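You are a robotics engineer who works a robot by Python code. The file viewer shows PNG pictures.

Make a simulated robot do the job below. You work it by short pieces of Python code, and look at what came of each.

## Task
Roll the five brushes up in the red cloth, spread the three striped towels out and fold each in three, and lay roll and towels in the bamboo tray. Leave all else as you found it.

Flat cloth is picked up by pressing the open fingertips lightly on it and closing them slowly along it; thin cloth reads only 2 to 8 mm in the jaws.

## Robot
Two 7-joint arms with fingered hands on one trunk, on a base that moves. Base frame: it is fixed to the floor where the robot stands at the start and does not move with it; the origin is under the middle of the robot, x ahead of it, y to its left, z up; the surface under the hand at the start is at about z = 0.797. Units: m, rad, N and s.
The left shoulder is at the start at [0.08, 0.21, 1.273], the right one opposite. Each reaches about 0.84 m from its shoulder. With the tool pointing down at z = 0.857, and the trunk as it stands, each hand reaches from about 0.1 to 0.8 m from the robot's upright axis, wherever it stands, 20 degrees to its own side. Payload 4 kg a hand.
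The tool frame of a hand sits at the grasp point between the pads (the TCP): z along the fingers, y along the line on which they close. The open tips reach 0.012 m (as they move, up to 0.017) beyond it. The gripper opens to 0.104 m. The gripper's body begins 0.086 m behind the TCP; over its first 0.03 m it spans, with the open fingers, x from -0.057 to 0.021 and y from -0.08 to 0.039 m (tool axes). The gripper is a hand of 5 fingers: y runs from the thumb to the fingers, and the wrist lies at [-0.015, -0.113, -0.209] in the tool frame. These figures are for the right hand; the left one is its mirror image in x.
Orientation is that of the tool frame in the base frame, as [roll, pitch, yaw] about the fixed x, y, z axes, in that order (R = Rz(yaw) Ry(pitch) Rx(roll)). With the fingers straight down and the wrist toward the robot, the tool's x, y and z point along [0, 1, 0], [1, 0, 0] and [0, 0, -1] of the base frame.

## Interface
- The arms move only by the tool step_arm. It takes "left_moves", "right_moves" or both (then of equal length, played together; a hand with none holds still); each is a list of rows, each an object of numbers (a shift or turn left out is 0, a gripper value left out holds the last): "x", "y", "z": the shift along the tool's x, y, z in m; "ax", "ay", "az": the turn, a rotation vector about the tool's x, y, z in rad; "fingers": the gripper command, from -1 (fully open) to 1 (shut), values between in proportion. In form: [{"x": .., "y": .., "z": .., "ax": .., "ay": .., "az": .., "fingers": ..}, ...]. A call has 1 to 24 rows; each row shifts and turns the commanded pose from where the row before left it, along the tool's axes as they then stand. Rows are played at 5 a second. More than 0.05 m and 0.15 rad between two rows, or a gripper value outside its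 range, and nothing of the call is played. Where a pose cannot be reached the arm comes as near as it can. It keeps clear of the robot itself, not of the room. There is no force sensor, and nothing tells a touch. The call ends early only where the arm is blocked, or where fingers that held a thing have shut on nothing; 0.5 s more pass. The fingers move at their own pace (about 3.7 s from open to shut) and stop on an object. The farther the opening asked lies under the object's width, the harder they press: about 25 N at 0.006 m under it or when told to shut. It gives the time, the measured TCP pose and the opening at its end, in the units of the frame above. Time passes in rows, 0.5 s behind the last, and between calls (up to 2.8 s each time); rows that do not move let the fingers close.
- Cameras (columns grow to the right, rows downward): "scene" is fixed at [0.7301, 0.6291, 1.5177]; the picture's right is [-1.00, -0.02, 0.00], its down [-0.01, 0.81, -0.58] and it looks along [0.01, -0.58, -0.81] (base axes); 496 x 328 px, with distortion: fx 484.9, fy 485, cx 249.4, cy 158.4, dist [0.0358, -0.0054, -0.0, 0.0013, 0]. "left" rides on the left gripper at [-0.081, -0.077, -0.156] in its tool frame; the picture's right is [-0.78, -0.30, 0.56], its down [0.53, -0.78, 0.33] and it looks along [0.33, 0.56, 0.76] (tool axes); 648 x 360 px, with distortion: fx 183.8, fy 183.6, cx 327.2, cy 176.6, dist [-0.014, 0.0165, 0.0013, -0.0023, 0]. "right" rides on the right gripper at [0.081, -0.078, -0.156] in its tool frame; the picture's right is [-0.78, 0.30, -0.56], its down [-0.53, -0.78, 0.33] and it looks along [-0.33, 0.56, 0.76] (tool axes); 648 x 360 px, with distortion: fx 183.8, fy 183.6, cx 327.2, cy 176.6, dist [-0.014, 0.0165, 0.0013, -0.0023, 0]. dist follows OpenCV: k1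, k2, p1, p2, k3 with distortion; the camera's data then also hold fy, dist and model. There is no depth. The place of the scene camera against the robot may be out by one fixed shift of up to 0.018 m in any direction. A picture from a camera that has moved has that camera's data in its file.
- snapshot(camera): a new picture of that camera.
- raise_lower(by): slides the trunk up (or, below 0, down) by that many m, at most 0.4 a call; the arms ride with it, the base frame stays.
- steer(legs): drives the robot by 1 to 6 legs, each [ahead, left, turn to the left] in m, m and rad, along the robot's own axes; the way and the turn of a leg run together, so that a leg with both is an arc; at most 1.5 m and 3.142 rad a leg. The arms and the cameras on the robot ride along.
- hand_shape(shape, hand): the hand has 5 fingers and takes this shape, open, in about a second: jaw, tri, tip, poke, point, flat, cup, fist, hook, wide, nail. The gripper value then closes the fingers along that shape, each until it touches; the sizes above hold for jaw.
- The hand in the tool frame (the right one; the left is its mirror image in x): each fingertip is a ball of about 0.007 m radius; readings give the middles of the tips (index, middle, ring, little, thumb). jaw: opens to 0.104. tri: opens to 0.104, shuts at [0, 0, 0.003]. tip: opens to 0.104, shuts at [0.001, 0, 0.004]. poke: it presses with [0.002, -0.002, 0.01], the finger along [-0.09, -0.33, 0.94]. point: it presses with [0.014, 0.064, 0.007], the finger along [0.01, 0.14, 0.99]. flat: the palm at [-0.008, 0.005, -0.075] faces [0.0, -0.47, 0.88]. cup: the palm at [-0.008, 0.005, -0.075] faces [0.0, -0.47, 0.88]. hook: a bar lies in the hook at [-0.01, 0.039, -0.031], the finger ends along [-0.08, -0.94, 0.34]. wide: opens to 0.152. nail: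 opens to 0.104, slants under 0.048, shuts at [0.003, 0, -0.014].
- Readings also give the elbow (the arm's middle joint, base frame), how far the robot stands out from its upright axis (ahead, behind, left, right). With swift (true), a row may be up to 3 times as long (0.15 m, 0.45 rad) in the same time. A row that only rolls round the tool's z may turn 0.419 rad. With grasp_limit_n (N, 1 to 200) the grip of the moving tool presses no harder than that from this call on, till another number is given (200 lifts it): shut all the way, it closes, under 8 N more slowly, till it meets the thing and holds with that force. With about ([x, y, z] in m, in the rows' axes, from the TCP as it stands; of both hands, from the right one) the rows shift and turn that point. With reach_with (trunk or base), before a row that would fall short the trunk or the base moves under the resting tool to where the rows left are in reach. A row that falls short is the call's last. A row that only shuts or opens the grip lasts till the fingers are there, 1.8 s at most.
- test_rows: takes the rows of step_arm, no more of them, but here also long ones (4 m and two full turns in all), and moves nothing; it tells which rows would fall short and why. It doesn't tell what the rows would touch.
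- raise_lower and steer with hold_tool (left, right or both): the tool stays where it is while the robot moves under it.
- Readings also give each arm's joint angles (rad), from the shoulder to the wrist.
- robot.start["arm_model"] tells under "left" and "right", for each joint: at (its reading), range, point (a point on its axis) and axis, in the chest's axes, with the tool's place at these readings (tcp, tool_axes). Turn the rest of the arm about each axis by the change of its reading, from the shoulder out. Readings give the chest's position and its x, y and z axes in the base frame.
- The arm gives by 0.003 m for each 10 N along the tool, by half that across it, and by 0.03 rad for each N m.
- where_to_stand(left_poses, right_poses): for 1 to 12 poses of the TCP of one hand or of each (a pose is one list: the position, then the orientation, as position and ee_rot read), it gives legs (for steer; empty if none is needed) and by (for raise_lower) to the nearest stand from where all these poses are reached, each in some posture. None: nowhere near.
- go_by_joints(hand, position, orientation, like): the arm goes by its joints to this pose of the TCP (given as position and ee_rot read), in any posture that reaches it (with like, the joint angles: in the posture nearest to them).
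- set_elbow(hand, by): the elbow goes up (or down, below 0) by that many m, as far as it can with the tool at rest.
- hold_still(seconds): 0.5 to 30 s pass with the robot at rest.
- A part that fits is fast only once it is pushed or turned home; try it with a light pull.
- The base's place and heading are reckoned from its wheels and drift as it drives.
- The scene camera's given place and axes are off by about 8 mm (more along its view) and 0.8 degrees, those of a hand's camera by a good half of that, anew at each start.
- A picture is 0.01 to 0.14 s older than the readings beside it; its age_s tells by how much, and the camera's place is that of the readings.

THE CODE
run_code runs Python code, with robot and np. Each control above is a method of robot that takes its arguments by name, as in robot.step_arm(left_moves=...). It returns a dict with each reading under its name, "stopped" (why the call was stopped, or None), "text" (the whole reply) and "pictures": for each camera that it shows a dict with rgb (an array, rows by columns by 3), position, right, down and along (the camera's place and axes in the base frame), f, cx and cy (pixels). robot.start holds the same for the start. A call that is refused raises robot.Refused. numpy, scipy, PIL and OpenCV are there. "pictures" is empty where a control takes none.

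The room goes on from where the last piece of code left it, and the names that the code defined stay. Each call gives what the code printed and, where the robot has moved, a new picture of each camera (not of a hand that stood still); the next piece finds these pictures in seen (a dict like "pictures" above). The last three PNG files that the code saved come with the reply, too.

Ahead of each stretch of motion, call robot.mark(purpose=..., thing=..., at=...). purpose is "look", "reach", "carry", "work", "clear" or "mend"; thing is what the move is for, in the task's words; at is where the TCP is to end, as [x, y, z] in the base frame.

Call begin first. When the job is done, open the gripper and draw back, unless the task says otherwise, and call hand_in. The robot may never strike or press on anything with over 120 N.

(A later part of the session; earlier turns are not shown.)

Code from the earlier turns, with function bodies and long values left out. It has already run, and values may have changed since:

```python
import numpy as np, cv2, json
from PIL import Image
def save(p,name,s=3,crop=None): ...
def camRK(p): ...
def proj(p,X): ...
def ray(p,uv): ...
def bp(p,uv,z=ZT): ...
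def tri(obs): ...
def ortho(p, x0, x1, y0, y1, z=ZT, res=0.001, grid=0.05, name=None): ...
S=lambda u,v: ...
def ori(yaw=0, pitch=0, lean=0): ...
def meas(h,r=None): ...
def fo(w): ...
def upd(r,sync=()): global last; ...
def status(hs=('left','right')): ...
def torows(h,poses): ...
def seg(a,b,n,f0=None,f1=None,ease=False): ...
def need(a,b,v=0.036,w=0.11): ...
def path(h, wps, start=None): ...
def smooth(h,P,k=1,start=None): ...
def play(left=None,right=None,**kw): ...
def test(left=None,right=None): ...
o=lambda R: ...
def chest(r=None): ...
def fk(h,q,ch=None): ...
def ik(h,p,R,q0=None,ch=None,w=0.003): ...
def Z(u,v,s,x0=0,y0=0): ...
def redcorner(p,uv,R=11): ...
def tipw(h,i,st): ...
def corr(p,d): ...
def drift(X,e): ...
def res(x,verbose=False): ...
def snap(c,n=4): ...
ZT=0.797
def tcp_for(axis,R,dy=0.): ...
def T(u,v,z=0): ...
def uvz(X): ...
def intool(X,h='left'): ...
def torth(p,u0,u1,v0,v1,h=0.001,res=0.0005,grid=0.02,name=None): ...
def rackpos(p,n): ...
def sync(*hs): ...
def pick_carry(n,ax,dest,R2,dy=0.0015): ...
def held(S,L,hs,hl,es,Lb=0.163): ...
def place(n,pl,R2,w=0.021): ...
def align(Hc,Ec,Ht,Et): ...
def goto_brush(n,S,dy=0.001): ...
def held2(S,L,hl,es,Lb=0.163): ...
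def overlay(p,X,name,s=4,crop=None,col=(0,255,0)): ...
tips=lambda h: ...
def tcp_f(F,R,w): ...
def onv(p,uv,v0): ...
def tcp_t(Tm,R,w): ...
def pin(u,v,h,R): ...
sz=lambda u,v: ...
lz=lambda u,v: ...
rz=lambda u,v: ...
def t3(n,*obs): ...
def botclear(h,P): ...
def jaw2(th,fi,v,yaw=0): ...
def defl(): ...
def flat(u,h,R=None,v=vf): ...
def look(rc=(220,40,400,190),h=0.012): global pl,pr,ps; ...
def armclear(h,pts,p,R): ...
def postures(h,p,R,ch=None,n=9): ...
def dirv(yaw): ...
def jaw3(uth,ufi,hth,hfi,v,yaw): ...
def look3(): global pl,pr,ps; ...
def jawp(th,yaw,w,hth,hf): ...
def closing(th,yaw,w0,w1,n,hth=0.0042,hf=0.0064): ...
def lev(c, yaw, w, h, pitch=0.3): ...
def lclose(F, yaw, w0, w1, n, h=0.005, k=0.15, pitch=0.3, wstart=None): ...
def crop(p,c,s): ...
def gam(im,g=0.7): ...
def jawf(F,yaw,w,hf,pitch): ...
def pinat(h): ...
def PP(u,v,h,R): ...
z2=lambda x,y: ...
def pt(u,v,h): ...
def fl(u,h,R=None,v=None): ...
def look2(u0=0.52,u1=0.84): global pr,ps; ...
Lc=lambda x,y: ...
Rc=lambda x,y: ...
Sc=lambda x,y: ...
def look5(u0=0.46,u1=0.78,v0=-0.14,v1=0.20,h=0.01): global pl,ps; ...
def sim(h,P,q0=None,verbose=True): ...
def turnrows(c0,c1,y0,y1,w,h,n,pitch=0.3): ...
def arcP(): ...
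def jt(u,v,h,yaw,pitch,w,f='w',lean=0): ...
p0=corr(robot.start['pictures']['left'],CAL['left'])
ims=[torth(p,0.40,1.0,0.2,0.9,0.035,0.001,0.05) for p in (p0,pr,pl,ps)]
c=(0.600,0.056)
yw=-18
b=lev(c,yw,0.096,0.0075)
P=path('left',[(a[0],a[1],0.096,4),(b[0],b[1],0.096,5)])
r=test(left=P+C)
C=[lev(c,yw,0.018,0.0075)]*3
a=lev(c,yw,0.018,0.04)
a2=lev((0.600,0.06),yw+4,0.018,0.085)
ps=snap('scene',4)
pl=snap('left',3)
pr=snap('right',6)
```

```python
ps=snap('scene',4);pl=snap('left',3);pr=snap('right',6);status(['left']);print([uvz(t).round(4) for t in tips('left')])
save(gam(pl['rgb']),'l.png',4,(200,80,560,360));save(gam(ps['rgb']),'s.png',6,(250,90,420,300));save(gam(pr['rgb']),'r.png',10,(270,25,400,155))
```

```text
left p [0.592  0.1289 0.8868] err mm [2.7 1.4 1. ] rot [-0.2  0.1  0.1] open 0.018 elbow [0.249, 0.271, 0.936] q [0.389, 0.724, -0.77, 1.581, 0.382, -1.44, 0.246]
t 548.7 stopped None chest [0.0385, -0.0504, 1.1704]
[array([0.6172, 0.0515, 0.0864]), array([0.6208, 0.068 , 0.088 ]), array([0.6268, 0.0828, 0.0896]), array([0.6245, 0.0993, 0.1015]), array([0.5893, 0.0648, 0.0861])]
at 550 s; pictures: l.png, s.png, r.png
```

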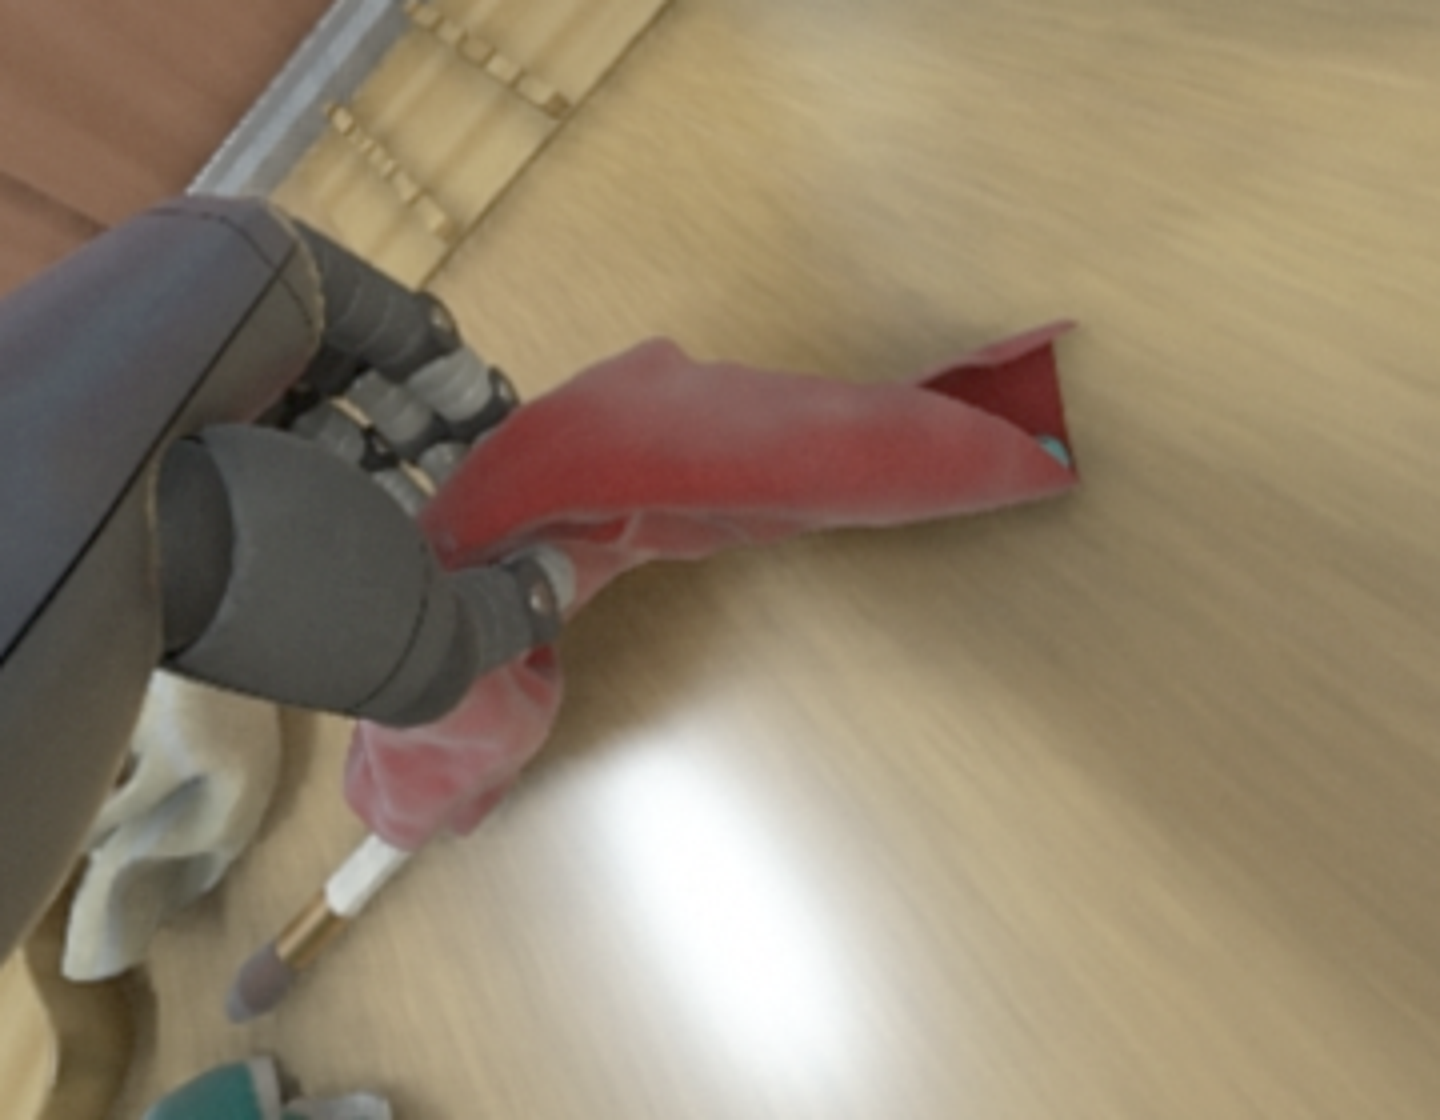

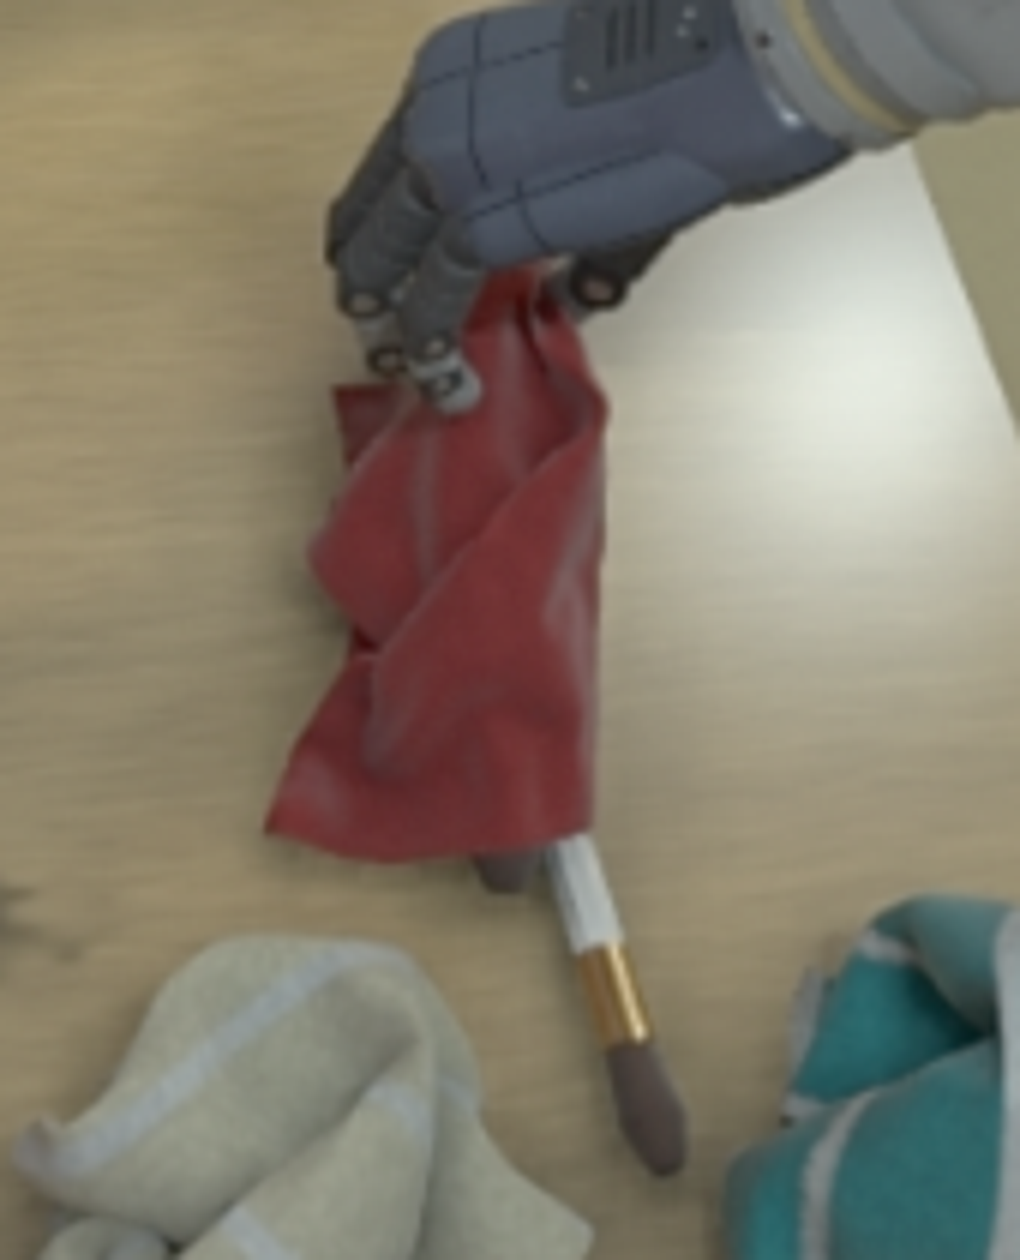

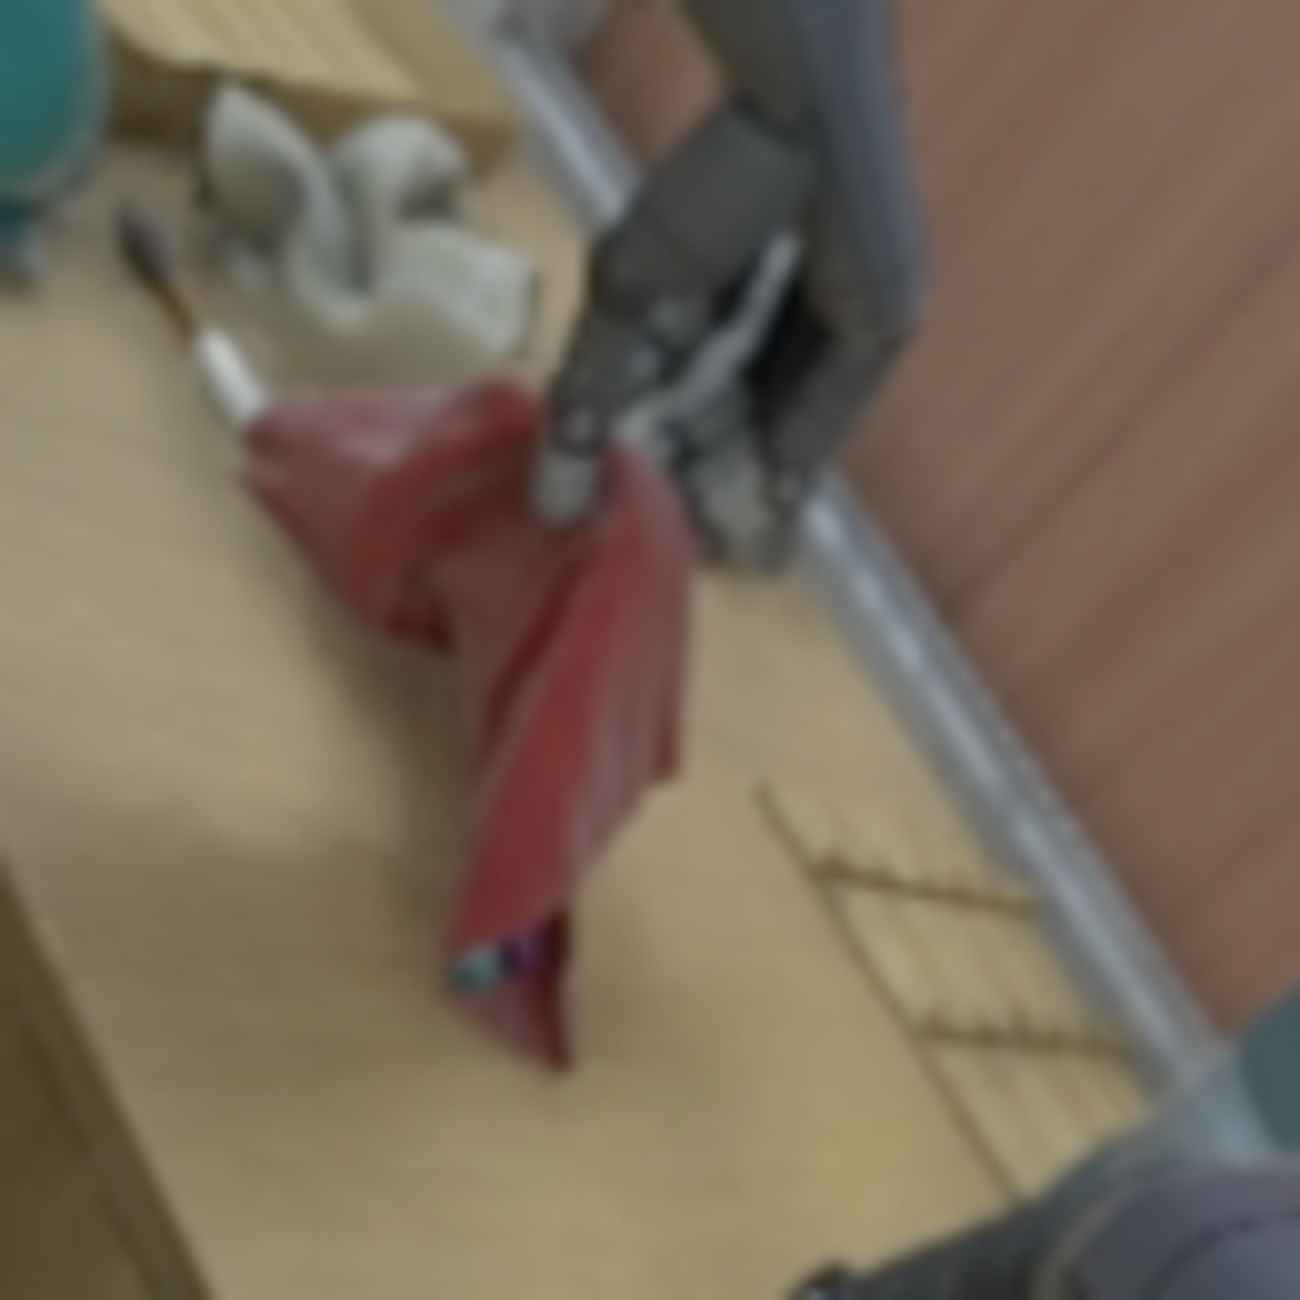

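```python
t3('teal end',(pl,(463,192.5)),(pr,(317.5,122)))
t3('far fold right end',(pl,(468.5,160.5)),(pr,(326.5,132)))
t3('near fold right end',(pl,(469,200.5)),(pr,(315,124)))
t3('white tip',(ps,(360.8,285.3)),(pl,(260,334.5)),(pr,(282.7,46)))
t3('white ferrule start',(ps,(349.8,248)),(pl,(284.3,305.8)),(pr,(290.8,58.8)))
t3('left near end',(ps,(348.5,228.5)),(pl,(317,288)),(pr,(294.5,72)))
t3('apex?',(ps,(305.8,154.7)),(pr,(338,102.5)))
for n,uv,h in(('black tip',(334.2,238.3),0.008),('left corner',(294.5,228.5),0.003),('apex',(305.8,154.7),0.002),('mid tail',(301.5,182),0.01)): print(n,uvz(bp(ps,*uv,ZT+h)) if True else 0)
```

```text
teal end [ 0.5555 -0.0401  0.011 ] [0.0006, 0.0006]
far fold right end [ 0.5753 -0.0702  0.0077] [0.0002, 0.0002]
near fold right end [ 0.5493 -0.0403  0.0036] [0.0025, 0.0025]
white tip [0.5901 0.2786 0.0089] [0.0039, 0.0042, 0.0018]
white ferrule start [0.5942 0.2188 0.0112] [0.0039, 0.0028, 0.0014]
left near end [ 0.5881  0.1734 -0.0025] [0.0029, 0.0044, 0.0048]
apex? [0.6513 0.0333 0.0354] [0.0151, 0.0151]
Traceback (most recent call last):
  File "code175", line 8, in <module>
    for n,uv,h in(('black tip',(334.2,238.3),0.008),('left corner',(294.5,228.5),0.003),('apex',(305.8,154.7),0.002),('mid tail',(301.5,182),0.01)): print(n,uvz(bp(ps,*uv,ZT+h)) if True else 0)
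                                                                                                                                                                 ~~^^^^^^^^^^^^^
TypeError: bp() takes from 2 to 3 positional arguments but 4 were given
at 550 s; pictures: none, as the robot has not moved
```

```python
for n,uv,h in(('black tip',(334.2,238.3),0.008),('left corner',(294.5,228.5),0.003),('apex',(305.8,154.7),0.002),('mid tail',(301.5,182),0.02)): print(n,uvz(bp(ps,uv,ZT+h)))
t3('apex/pl',(ps,(305.8,154.7)),(pl,(365,165)))
t3('pl-pr',(pr,(338,102.5)),(pl,(365,165)))
torth(ps,0.52,0.72,-0.10,0.30,0.005,0.0004,0.02,'o.png')
```

```text
black tip [0.6184 0.197  0.008 ]
left corner [0.6788 0.1714 0.003 ]
apex [0.6352 0.0239 0.002 ]
mid tail [0.6562 0.0931 0.02  ]
apex/pl [0.6456 0.0184 0.0155] [0.0151, 0.0151]
pl-pr [0.6351 0.0067 0.0519] [0.0015, 0.0015]
at 550 s; pictures: o.png
```

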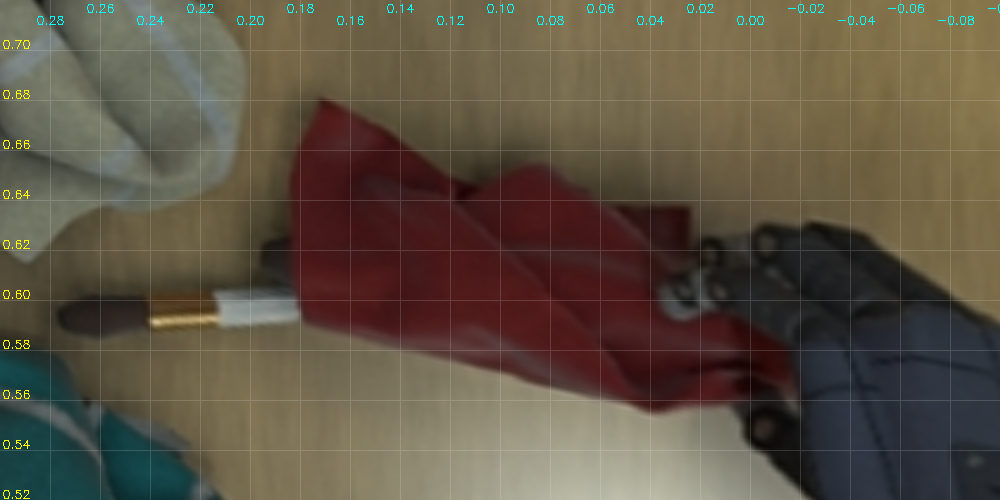

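```python
W=[lev((0.596,0.052),-13,0.018,0.066),lev((0.591,0.045),-12,0.018,0.045),lev((0.588,0.040),-12,0.018,0.026),lev((0.587,0.038),-12,0.018,0.016)]
P=path('left',[(w[0],w[1],None,3) for w in W])
robot.mark(purpose='mend',thing='brush roll',at=P[-1][0].tolist());play(left=P);status(['left'])
ps=snap('scene',4);pl=snap('left',3);pr=snap('right',6)
save(gam(pl['rgb']),'l.png',4,(200,80,560,360));save(gam(ps['rgb']),'s.png',6,(250,90,420,300));save(gam(pr['rgb']),'r.png',10,(270,25,400,155))
```

```text
left p [0.5815 0.1063 0.8213] err mm [2.6 2.1 4.5] rot [-0.3  0.1  0.3] open 0.0183 elbow [0.217, 0.251, 0.911] q [0.368, 0.569, -0.824, 1.541, 0.239, -1.29, 0.302]
t 552.7 stopped None chest [0.0374, -0.0506, 1.1705]
at 554 s; pictures: scene, left, l.png, s.png, r.png
```

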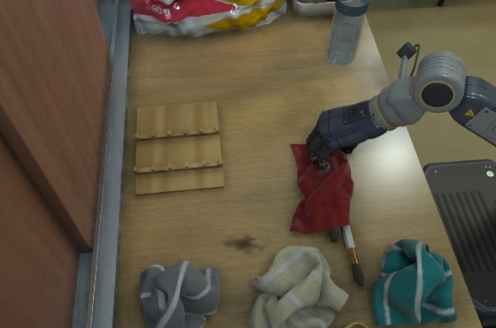

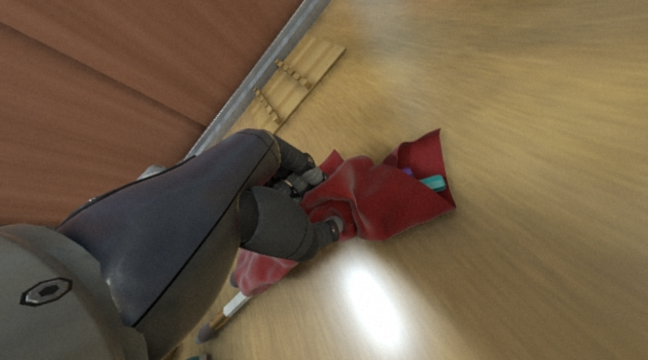

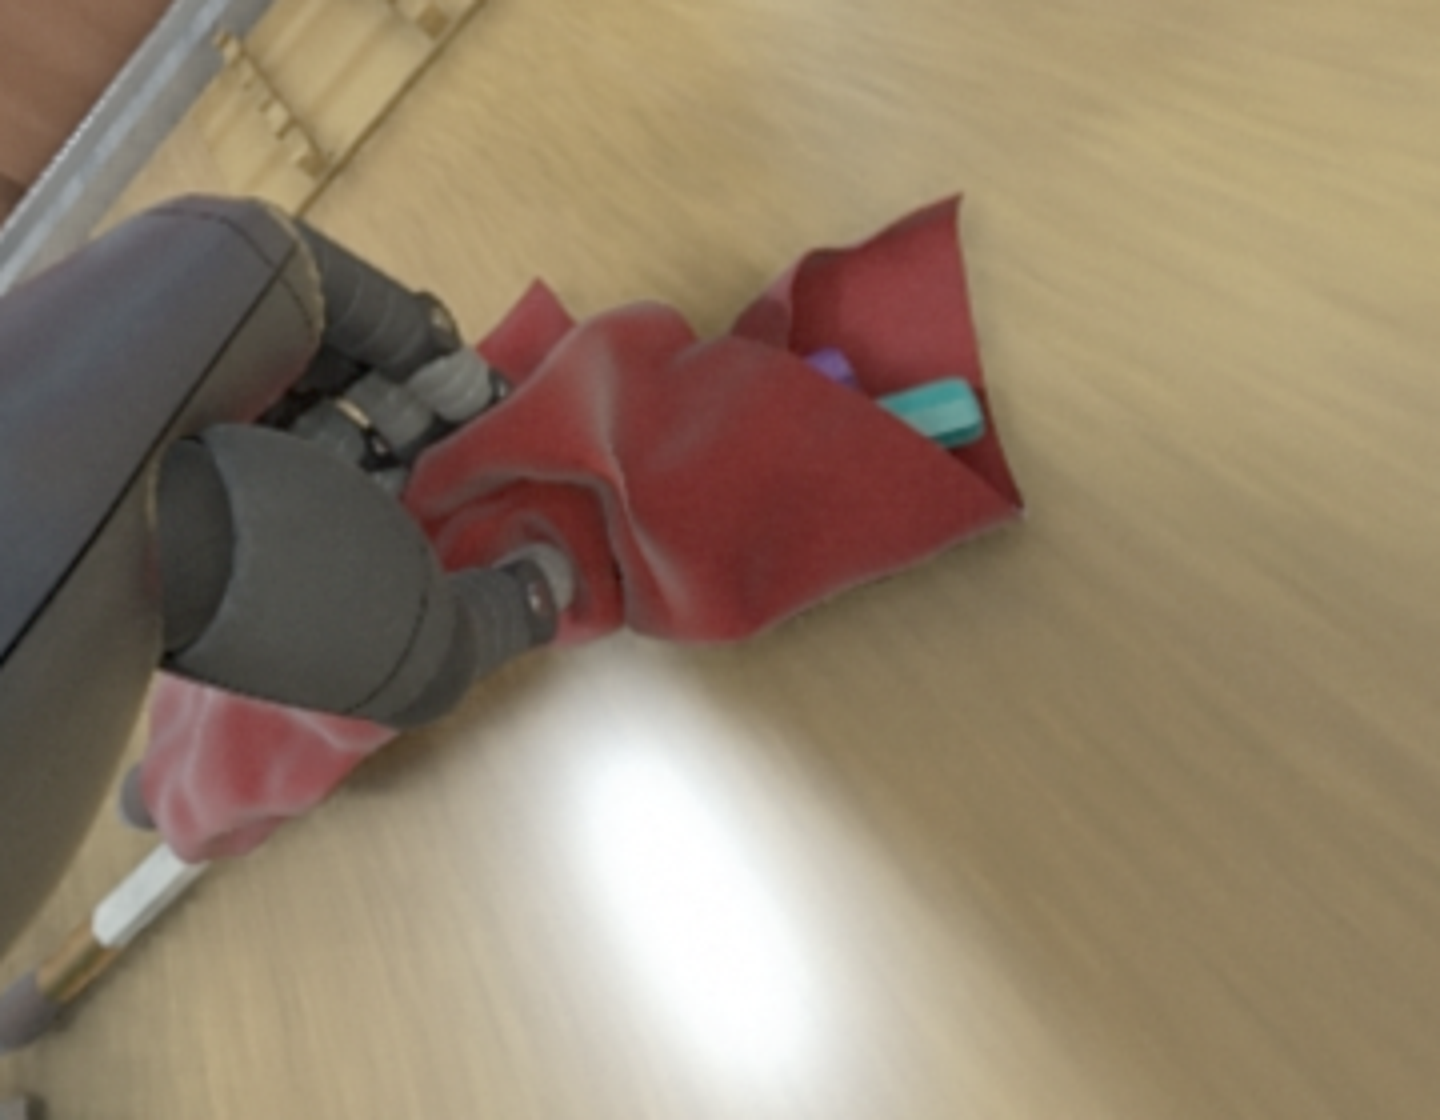

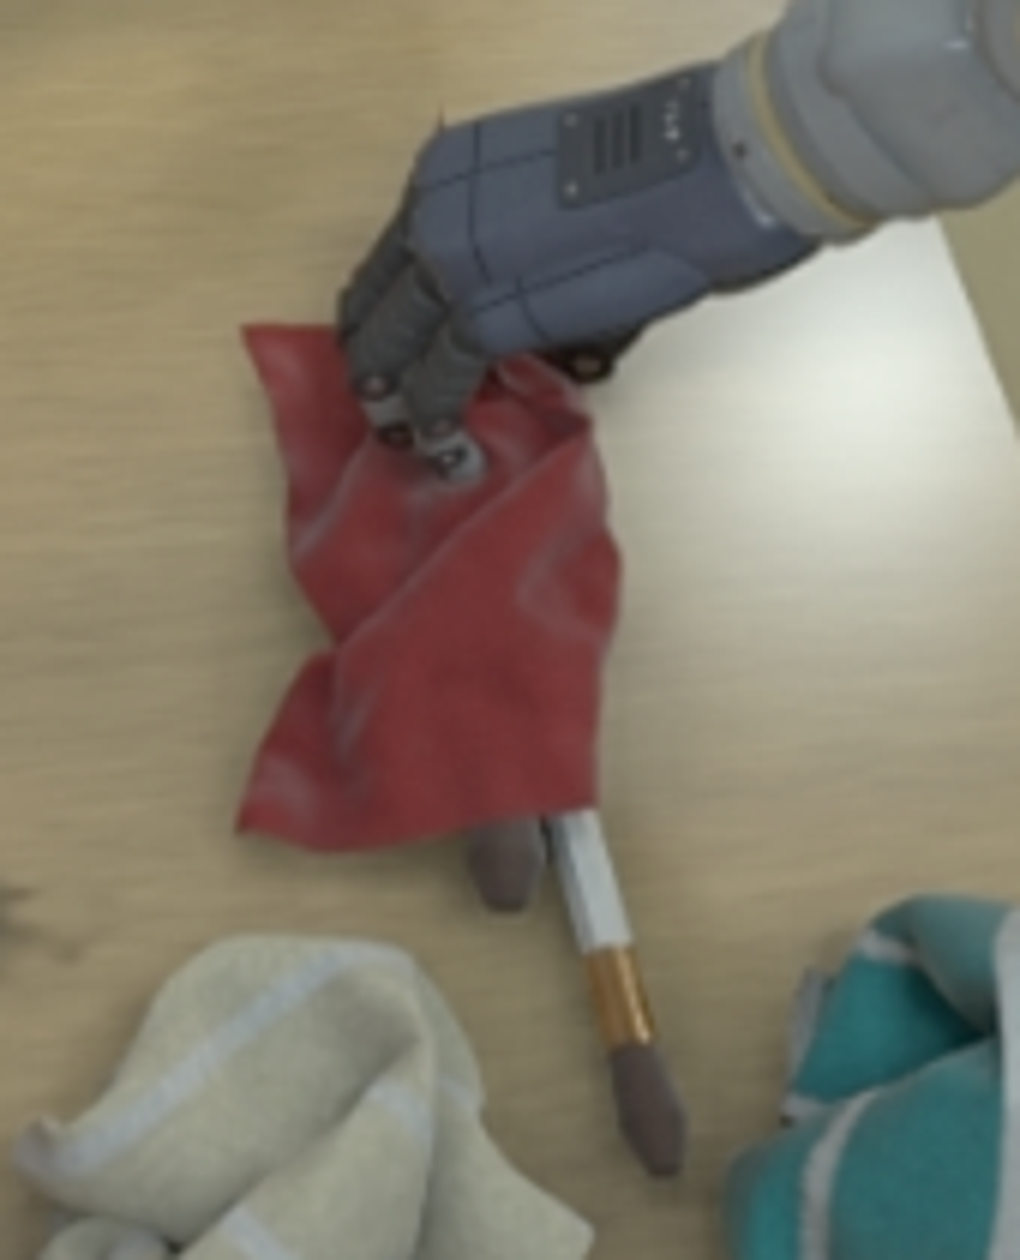

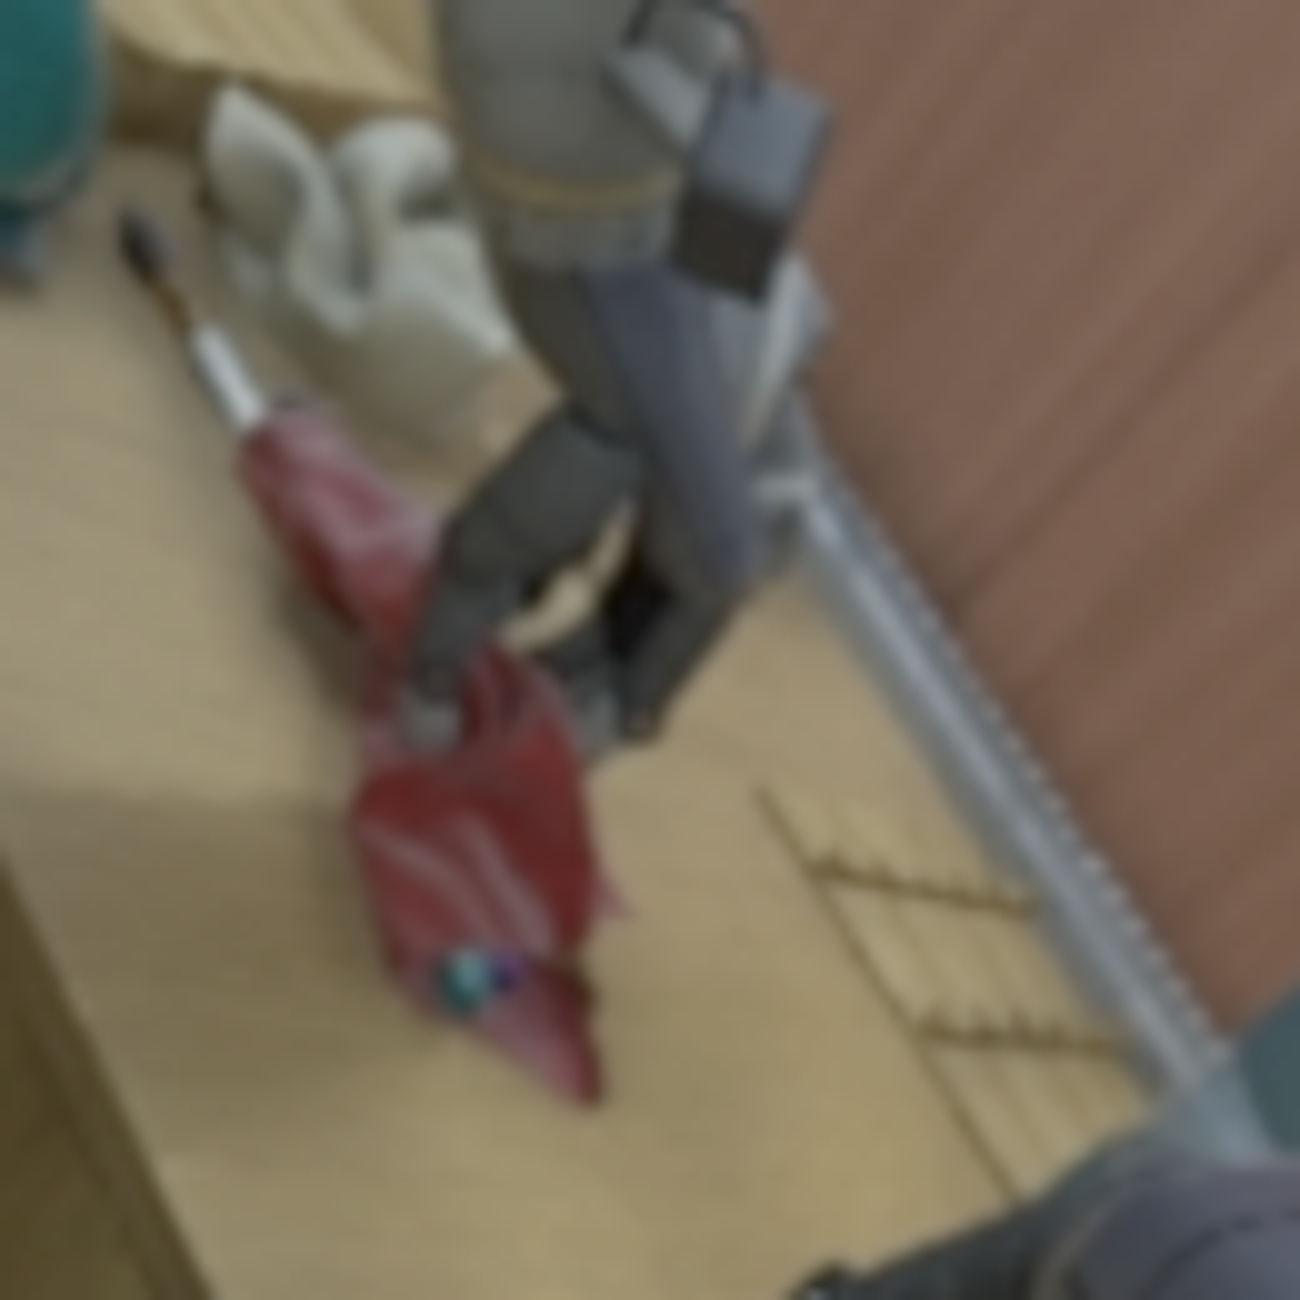

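```python
c=(0.587,0.038)
O=[lev(c,-12,0.028,0.021),lev(c,-12,0.040,0.023),lev(c,-12,0.052,0.028),lev(c,-12,0.06,0.04),lev(c,-12,0.06,0.06)]
e=lev((0.545,0.12),-5,0.04,0.11,8)
P=O+path('left',[(e[0],e[1],0.04,5)],start=O[-1][:2])
r=test(left=P)
if r['text'].startswith('every'):
    robot.mark(purpose='mend',thing='brush roll',at=e[0].tolist());play(left=P);status(['left'])
    ps=snap('scene',6);pl=snap('left',4);pr=snap('right',6)
    torth(ps,0.50,0.72,-0.10,0.30,0.01,0.0004,0.02,'o.png');save(gam(pl['rgb']),'l.png',4,(230,100,600,360));save(gam(pr['rgb']),'r.png',10,(270,25,400,155))
```

```text
every row is in reach
left fingertips at the last pose, as now bent (base frame): [[0.545, 0.177, 0.911], [0.545, 0.194, 0.911], [0.546, 0.21, 0.915], [0.538, 0.226, 0.926], [0.515, 0.183, 0.908]]
left p [0.5286 0.1832 0.9121] err mm [1.2 2.3 1.3] rot [-0.2 -0.2  0.1] open 0.0387 elbow [0.175, 0.261, 0.898] q [0.609, 0.476, -0.768, 1.955, 0.223, -1.496, 0.225]
t 559.6 stopped None chest [0.0377, -0.0502, 1.171]
at 560 s; pictures: scene, left, o.png, l.png, r.png
```

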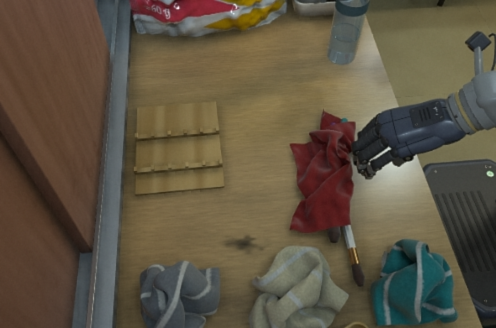

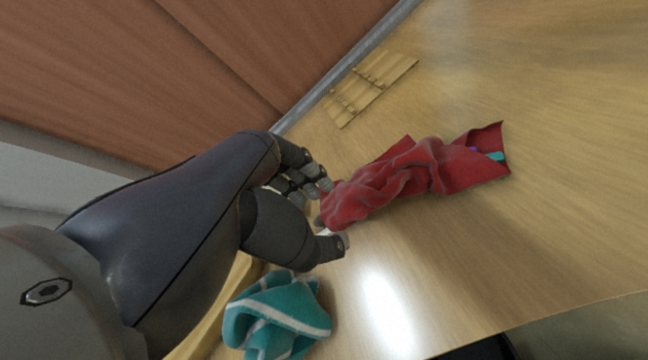

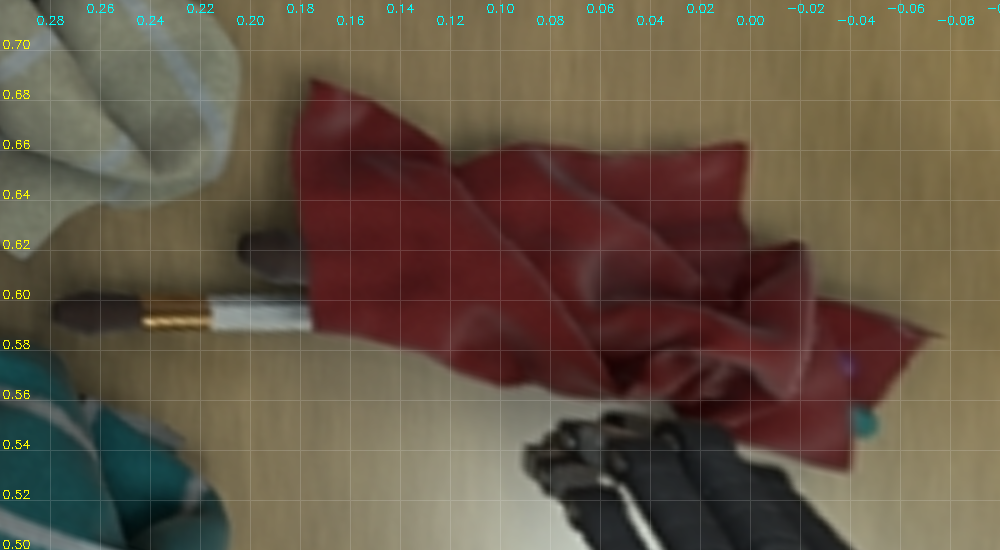

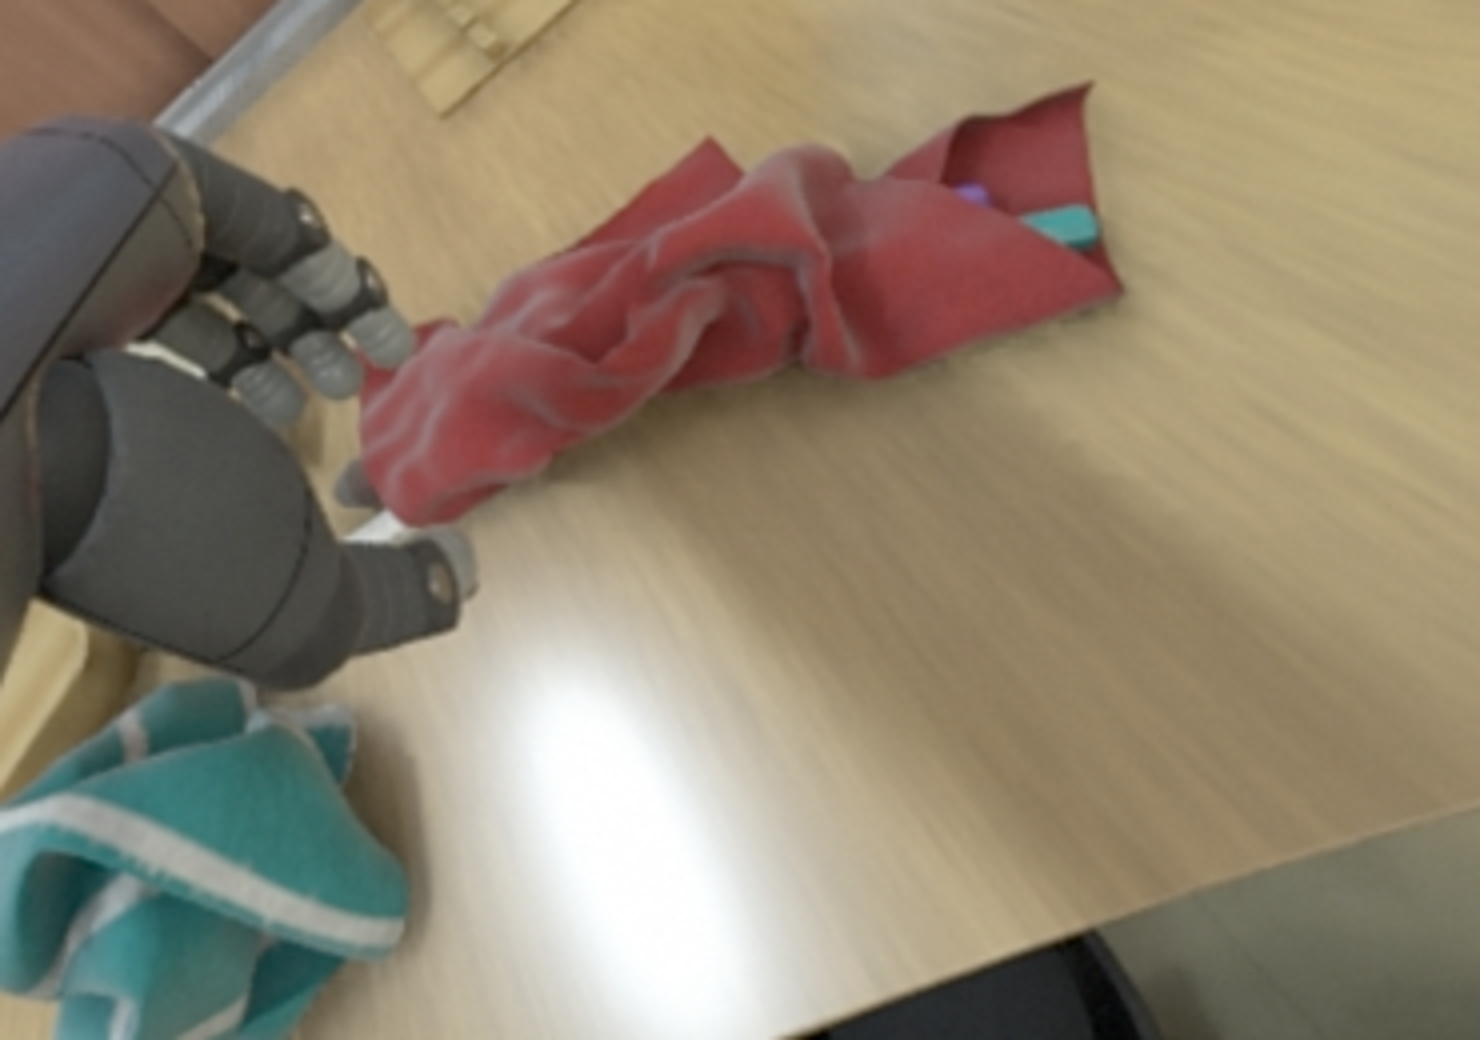

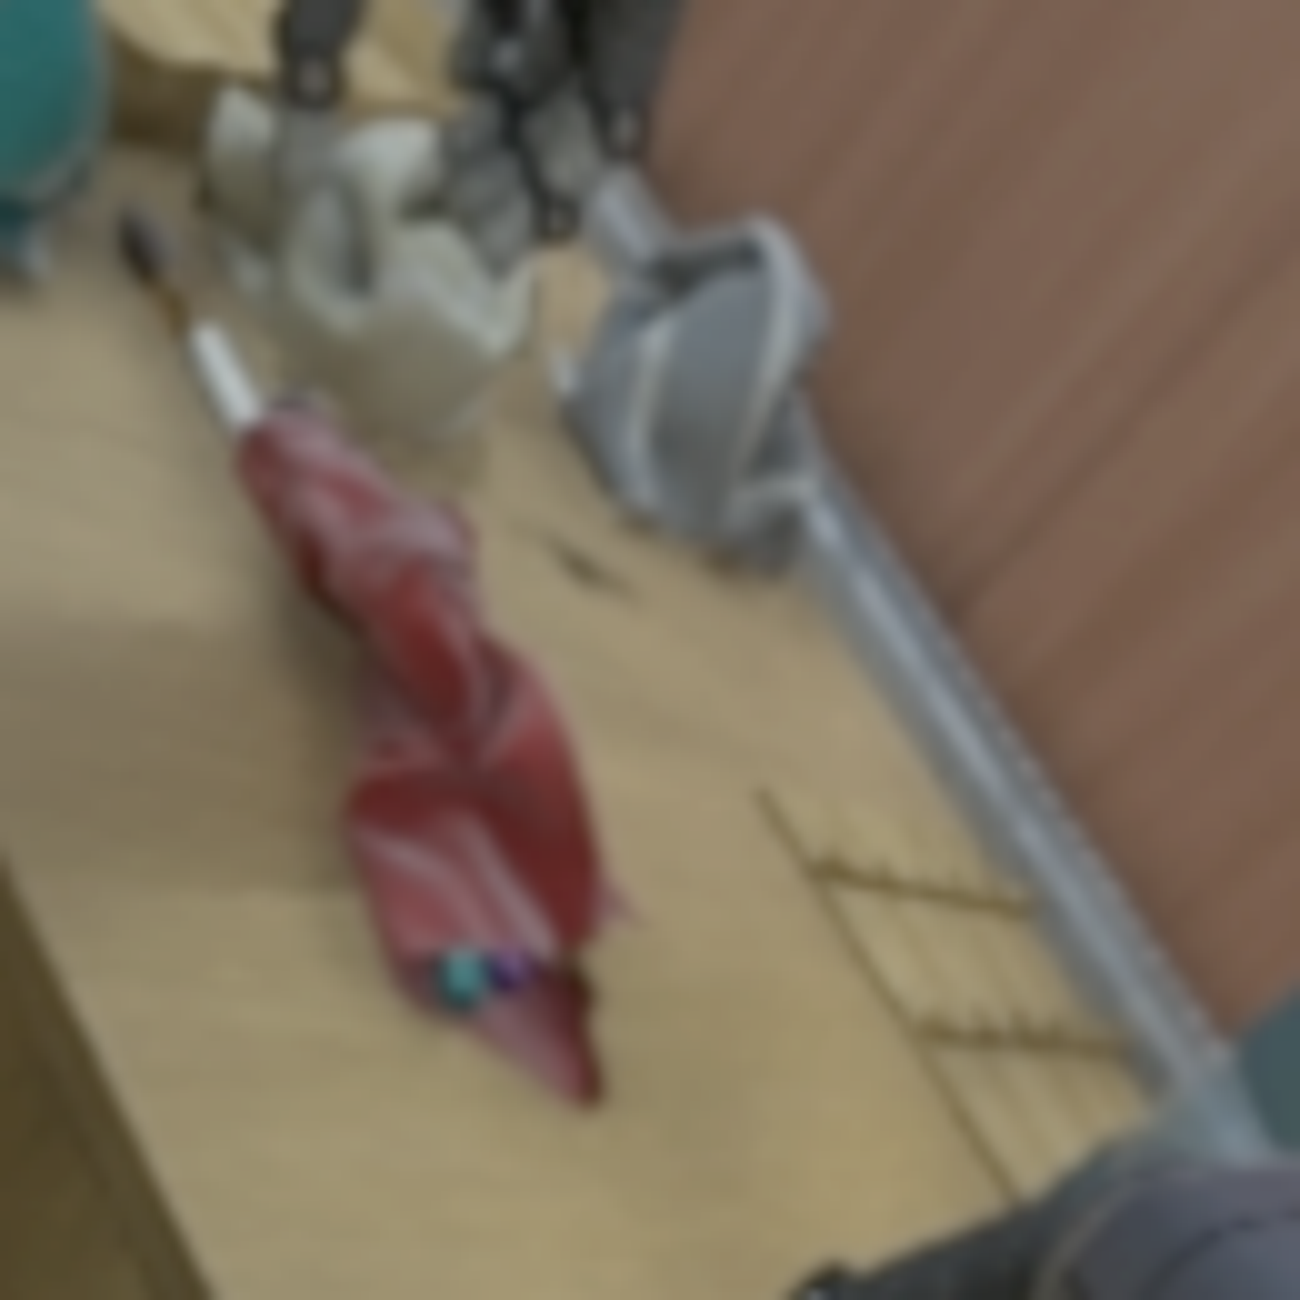

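```python
torth(pl,0.50,0.70,-0.10,0.14,0.004,0.00025,0.02,'l.png');save(gam(ps['rgb']),'s.png',10,(280,100,380,250))
L=lambda x,y:(230+x/4,100+y/4);Rr=lambda x,y:(270+x/10,25+y/10)
t3('teal end',(pl,L(1092,226)),(pr,Rr(460,978)))
t3('purple end',(pl,L(975,195)),(pr,Rr(508,972)))
t3('far corner',(pl,L(1092,82)),(pr,Rr(592,1108)))
t3('near end',(pl,L(1124,292)),(pr,Rr(425,1020)))
t3('apex',(pl,L(712,137)),(pr,Rr(635,918)))
t3('A bump',(pl,L(962,122)),(pr,Rr(590,990)))
```

```text
teal end [ 0.5453 -0.0447  0.012 ] [0.0009, 0.0009]
purple end [ 0.5726 -0.0364  0.008 ] [0.0006, 0.0006]
far corner [ 0.583  -0.0804  0.0049] [0.0006, 0.0006]
near end [ 0.5367 -0.0454 -0.0035] [0.0062, 0.0062]
apex [ 0.657  -0.0013  0.0033] [0.0005, 0.0005]
A bump [ 0.5907 -0.0482  0.0167] [0.0009, 0.0009]
at 560 s; pictures: l.png, s.png
```

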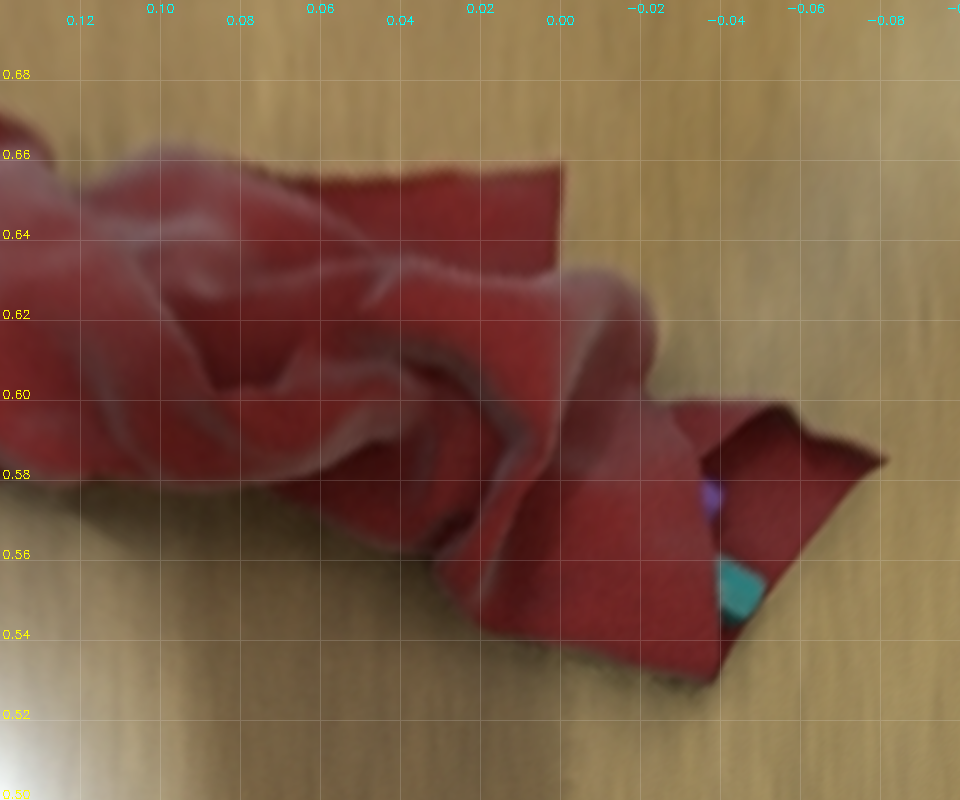

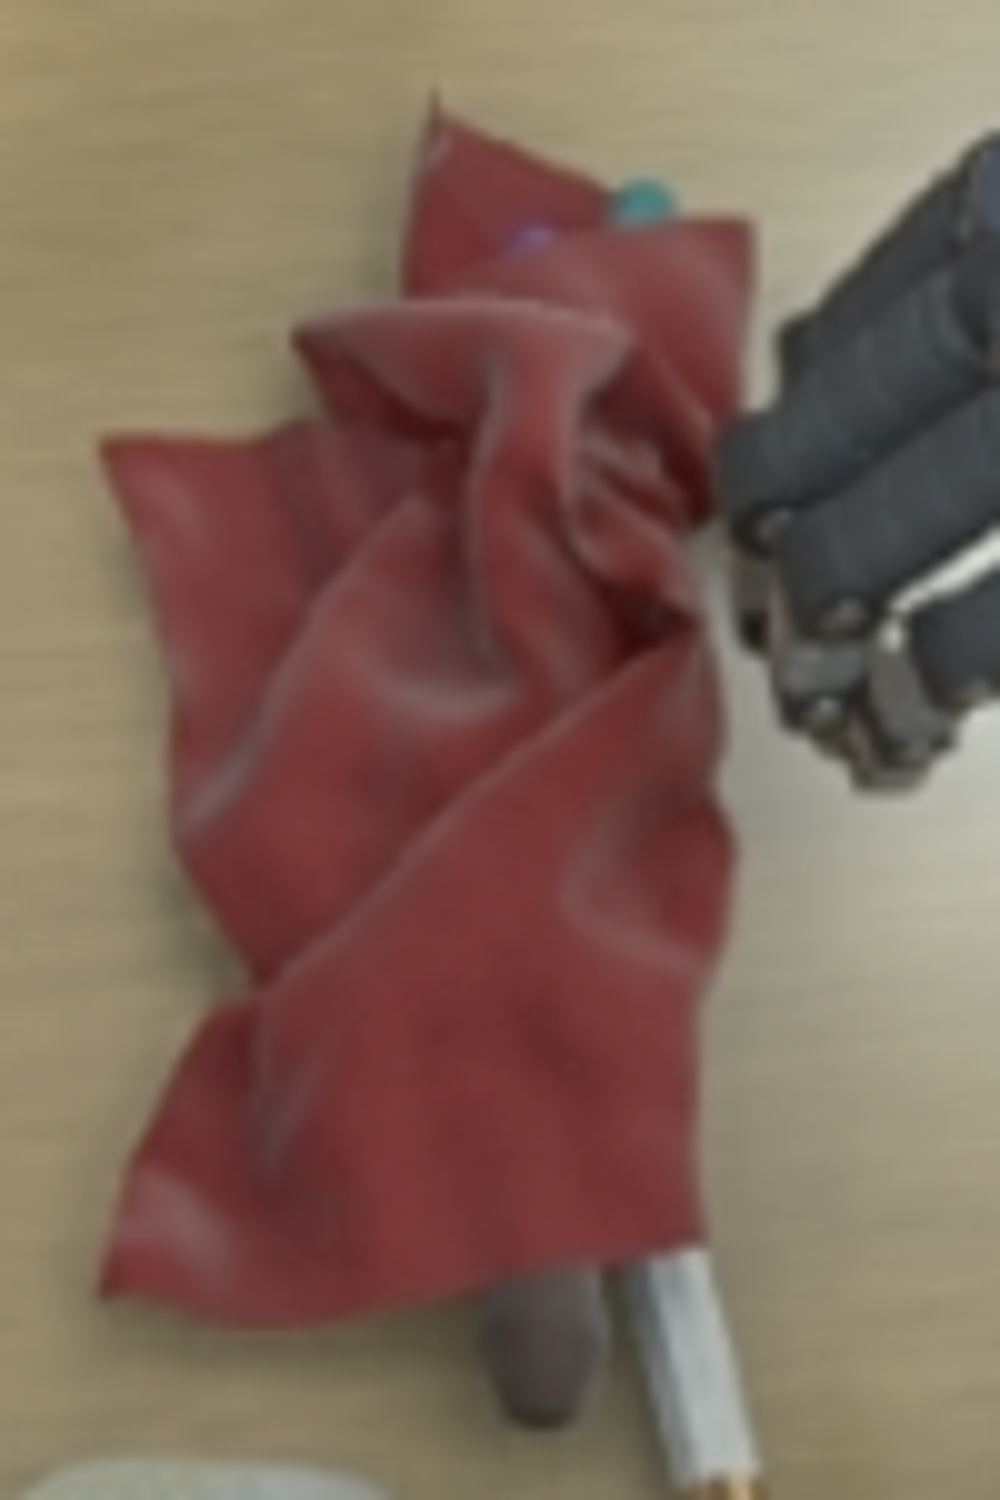

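```python
a=jawf((0.536,-0.018),-14,0.03,0.05,-12);b=jawf((0.537,-0.021),-14,0.03,0.0068,-12);c_=jawf((0.533,-0.064),-14,0.03,0.0068,-12)
P=path('left',[(a[0],a[1],0.03,6),(b[0],b[1],0.03,5)]);D=path('left',[(c_[0],c_[1],None,6)],start=b[:2])
r=test(left=P+D);print(botclear('left',P+D))
if r['text'].startswith('every'):
    robot.mark(purpose='mend',thing='red cloth',at=c_[0].tolist());play(left=P+D);status(['left']);print([uvz(t).round(4) for t in tips('left')])
    ps=snap('scene',4);pl=snap('left',3);pr=snap('right',6)
    save(gam(pl['rgb']),'l.png',5,(200,100,480,340));save(gam(ps['rgb']),'s.png',7,(270,70,400,290));save(gam(pr['rgb']),'r.png',10,(270,25,400,165))
```

```text
every row is in reach
left fingertips at the last pose, as now bent (base frame): [[0.543, -0.008, 0.804], [0.545, 0.009, 0.804], [0.549, 0.026, 0.808], [0.555, 0.039, 0.819], [0.491, 0.005, 0.816]]
0.071
left p [0.5186 0.0013 0.8137] err mm [2.1 1.9 1.5] rot [-0.1  0.   0.1] open 0.03 elbow [0.254, 0.218, 0.923] q [0.096, 0.644, -0.871, 1.518, 0.267, -1.553, 0.565]
t 563.5 stopped None chest [0.0383, -0.0508, 1.1704]
[array([ 0.5339, -0.0682,  0.0085]), array([ 0.5387, -0.0511,  0.0084]), array([ 0.5445, -0.0363,  0.0116]), array([ 0.5527, -0.0236,  0.0231]), array([ 0.493 , -0.052 ,  0.0181])]
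at 565 s; pictures: scene, left, l.png, s.png, r.png
```

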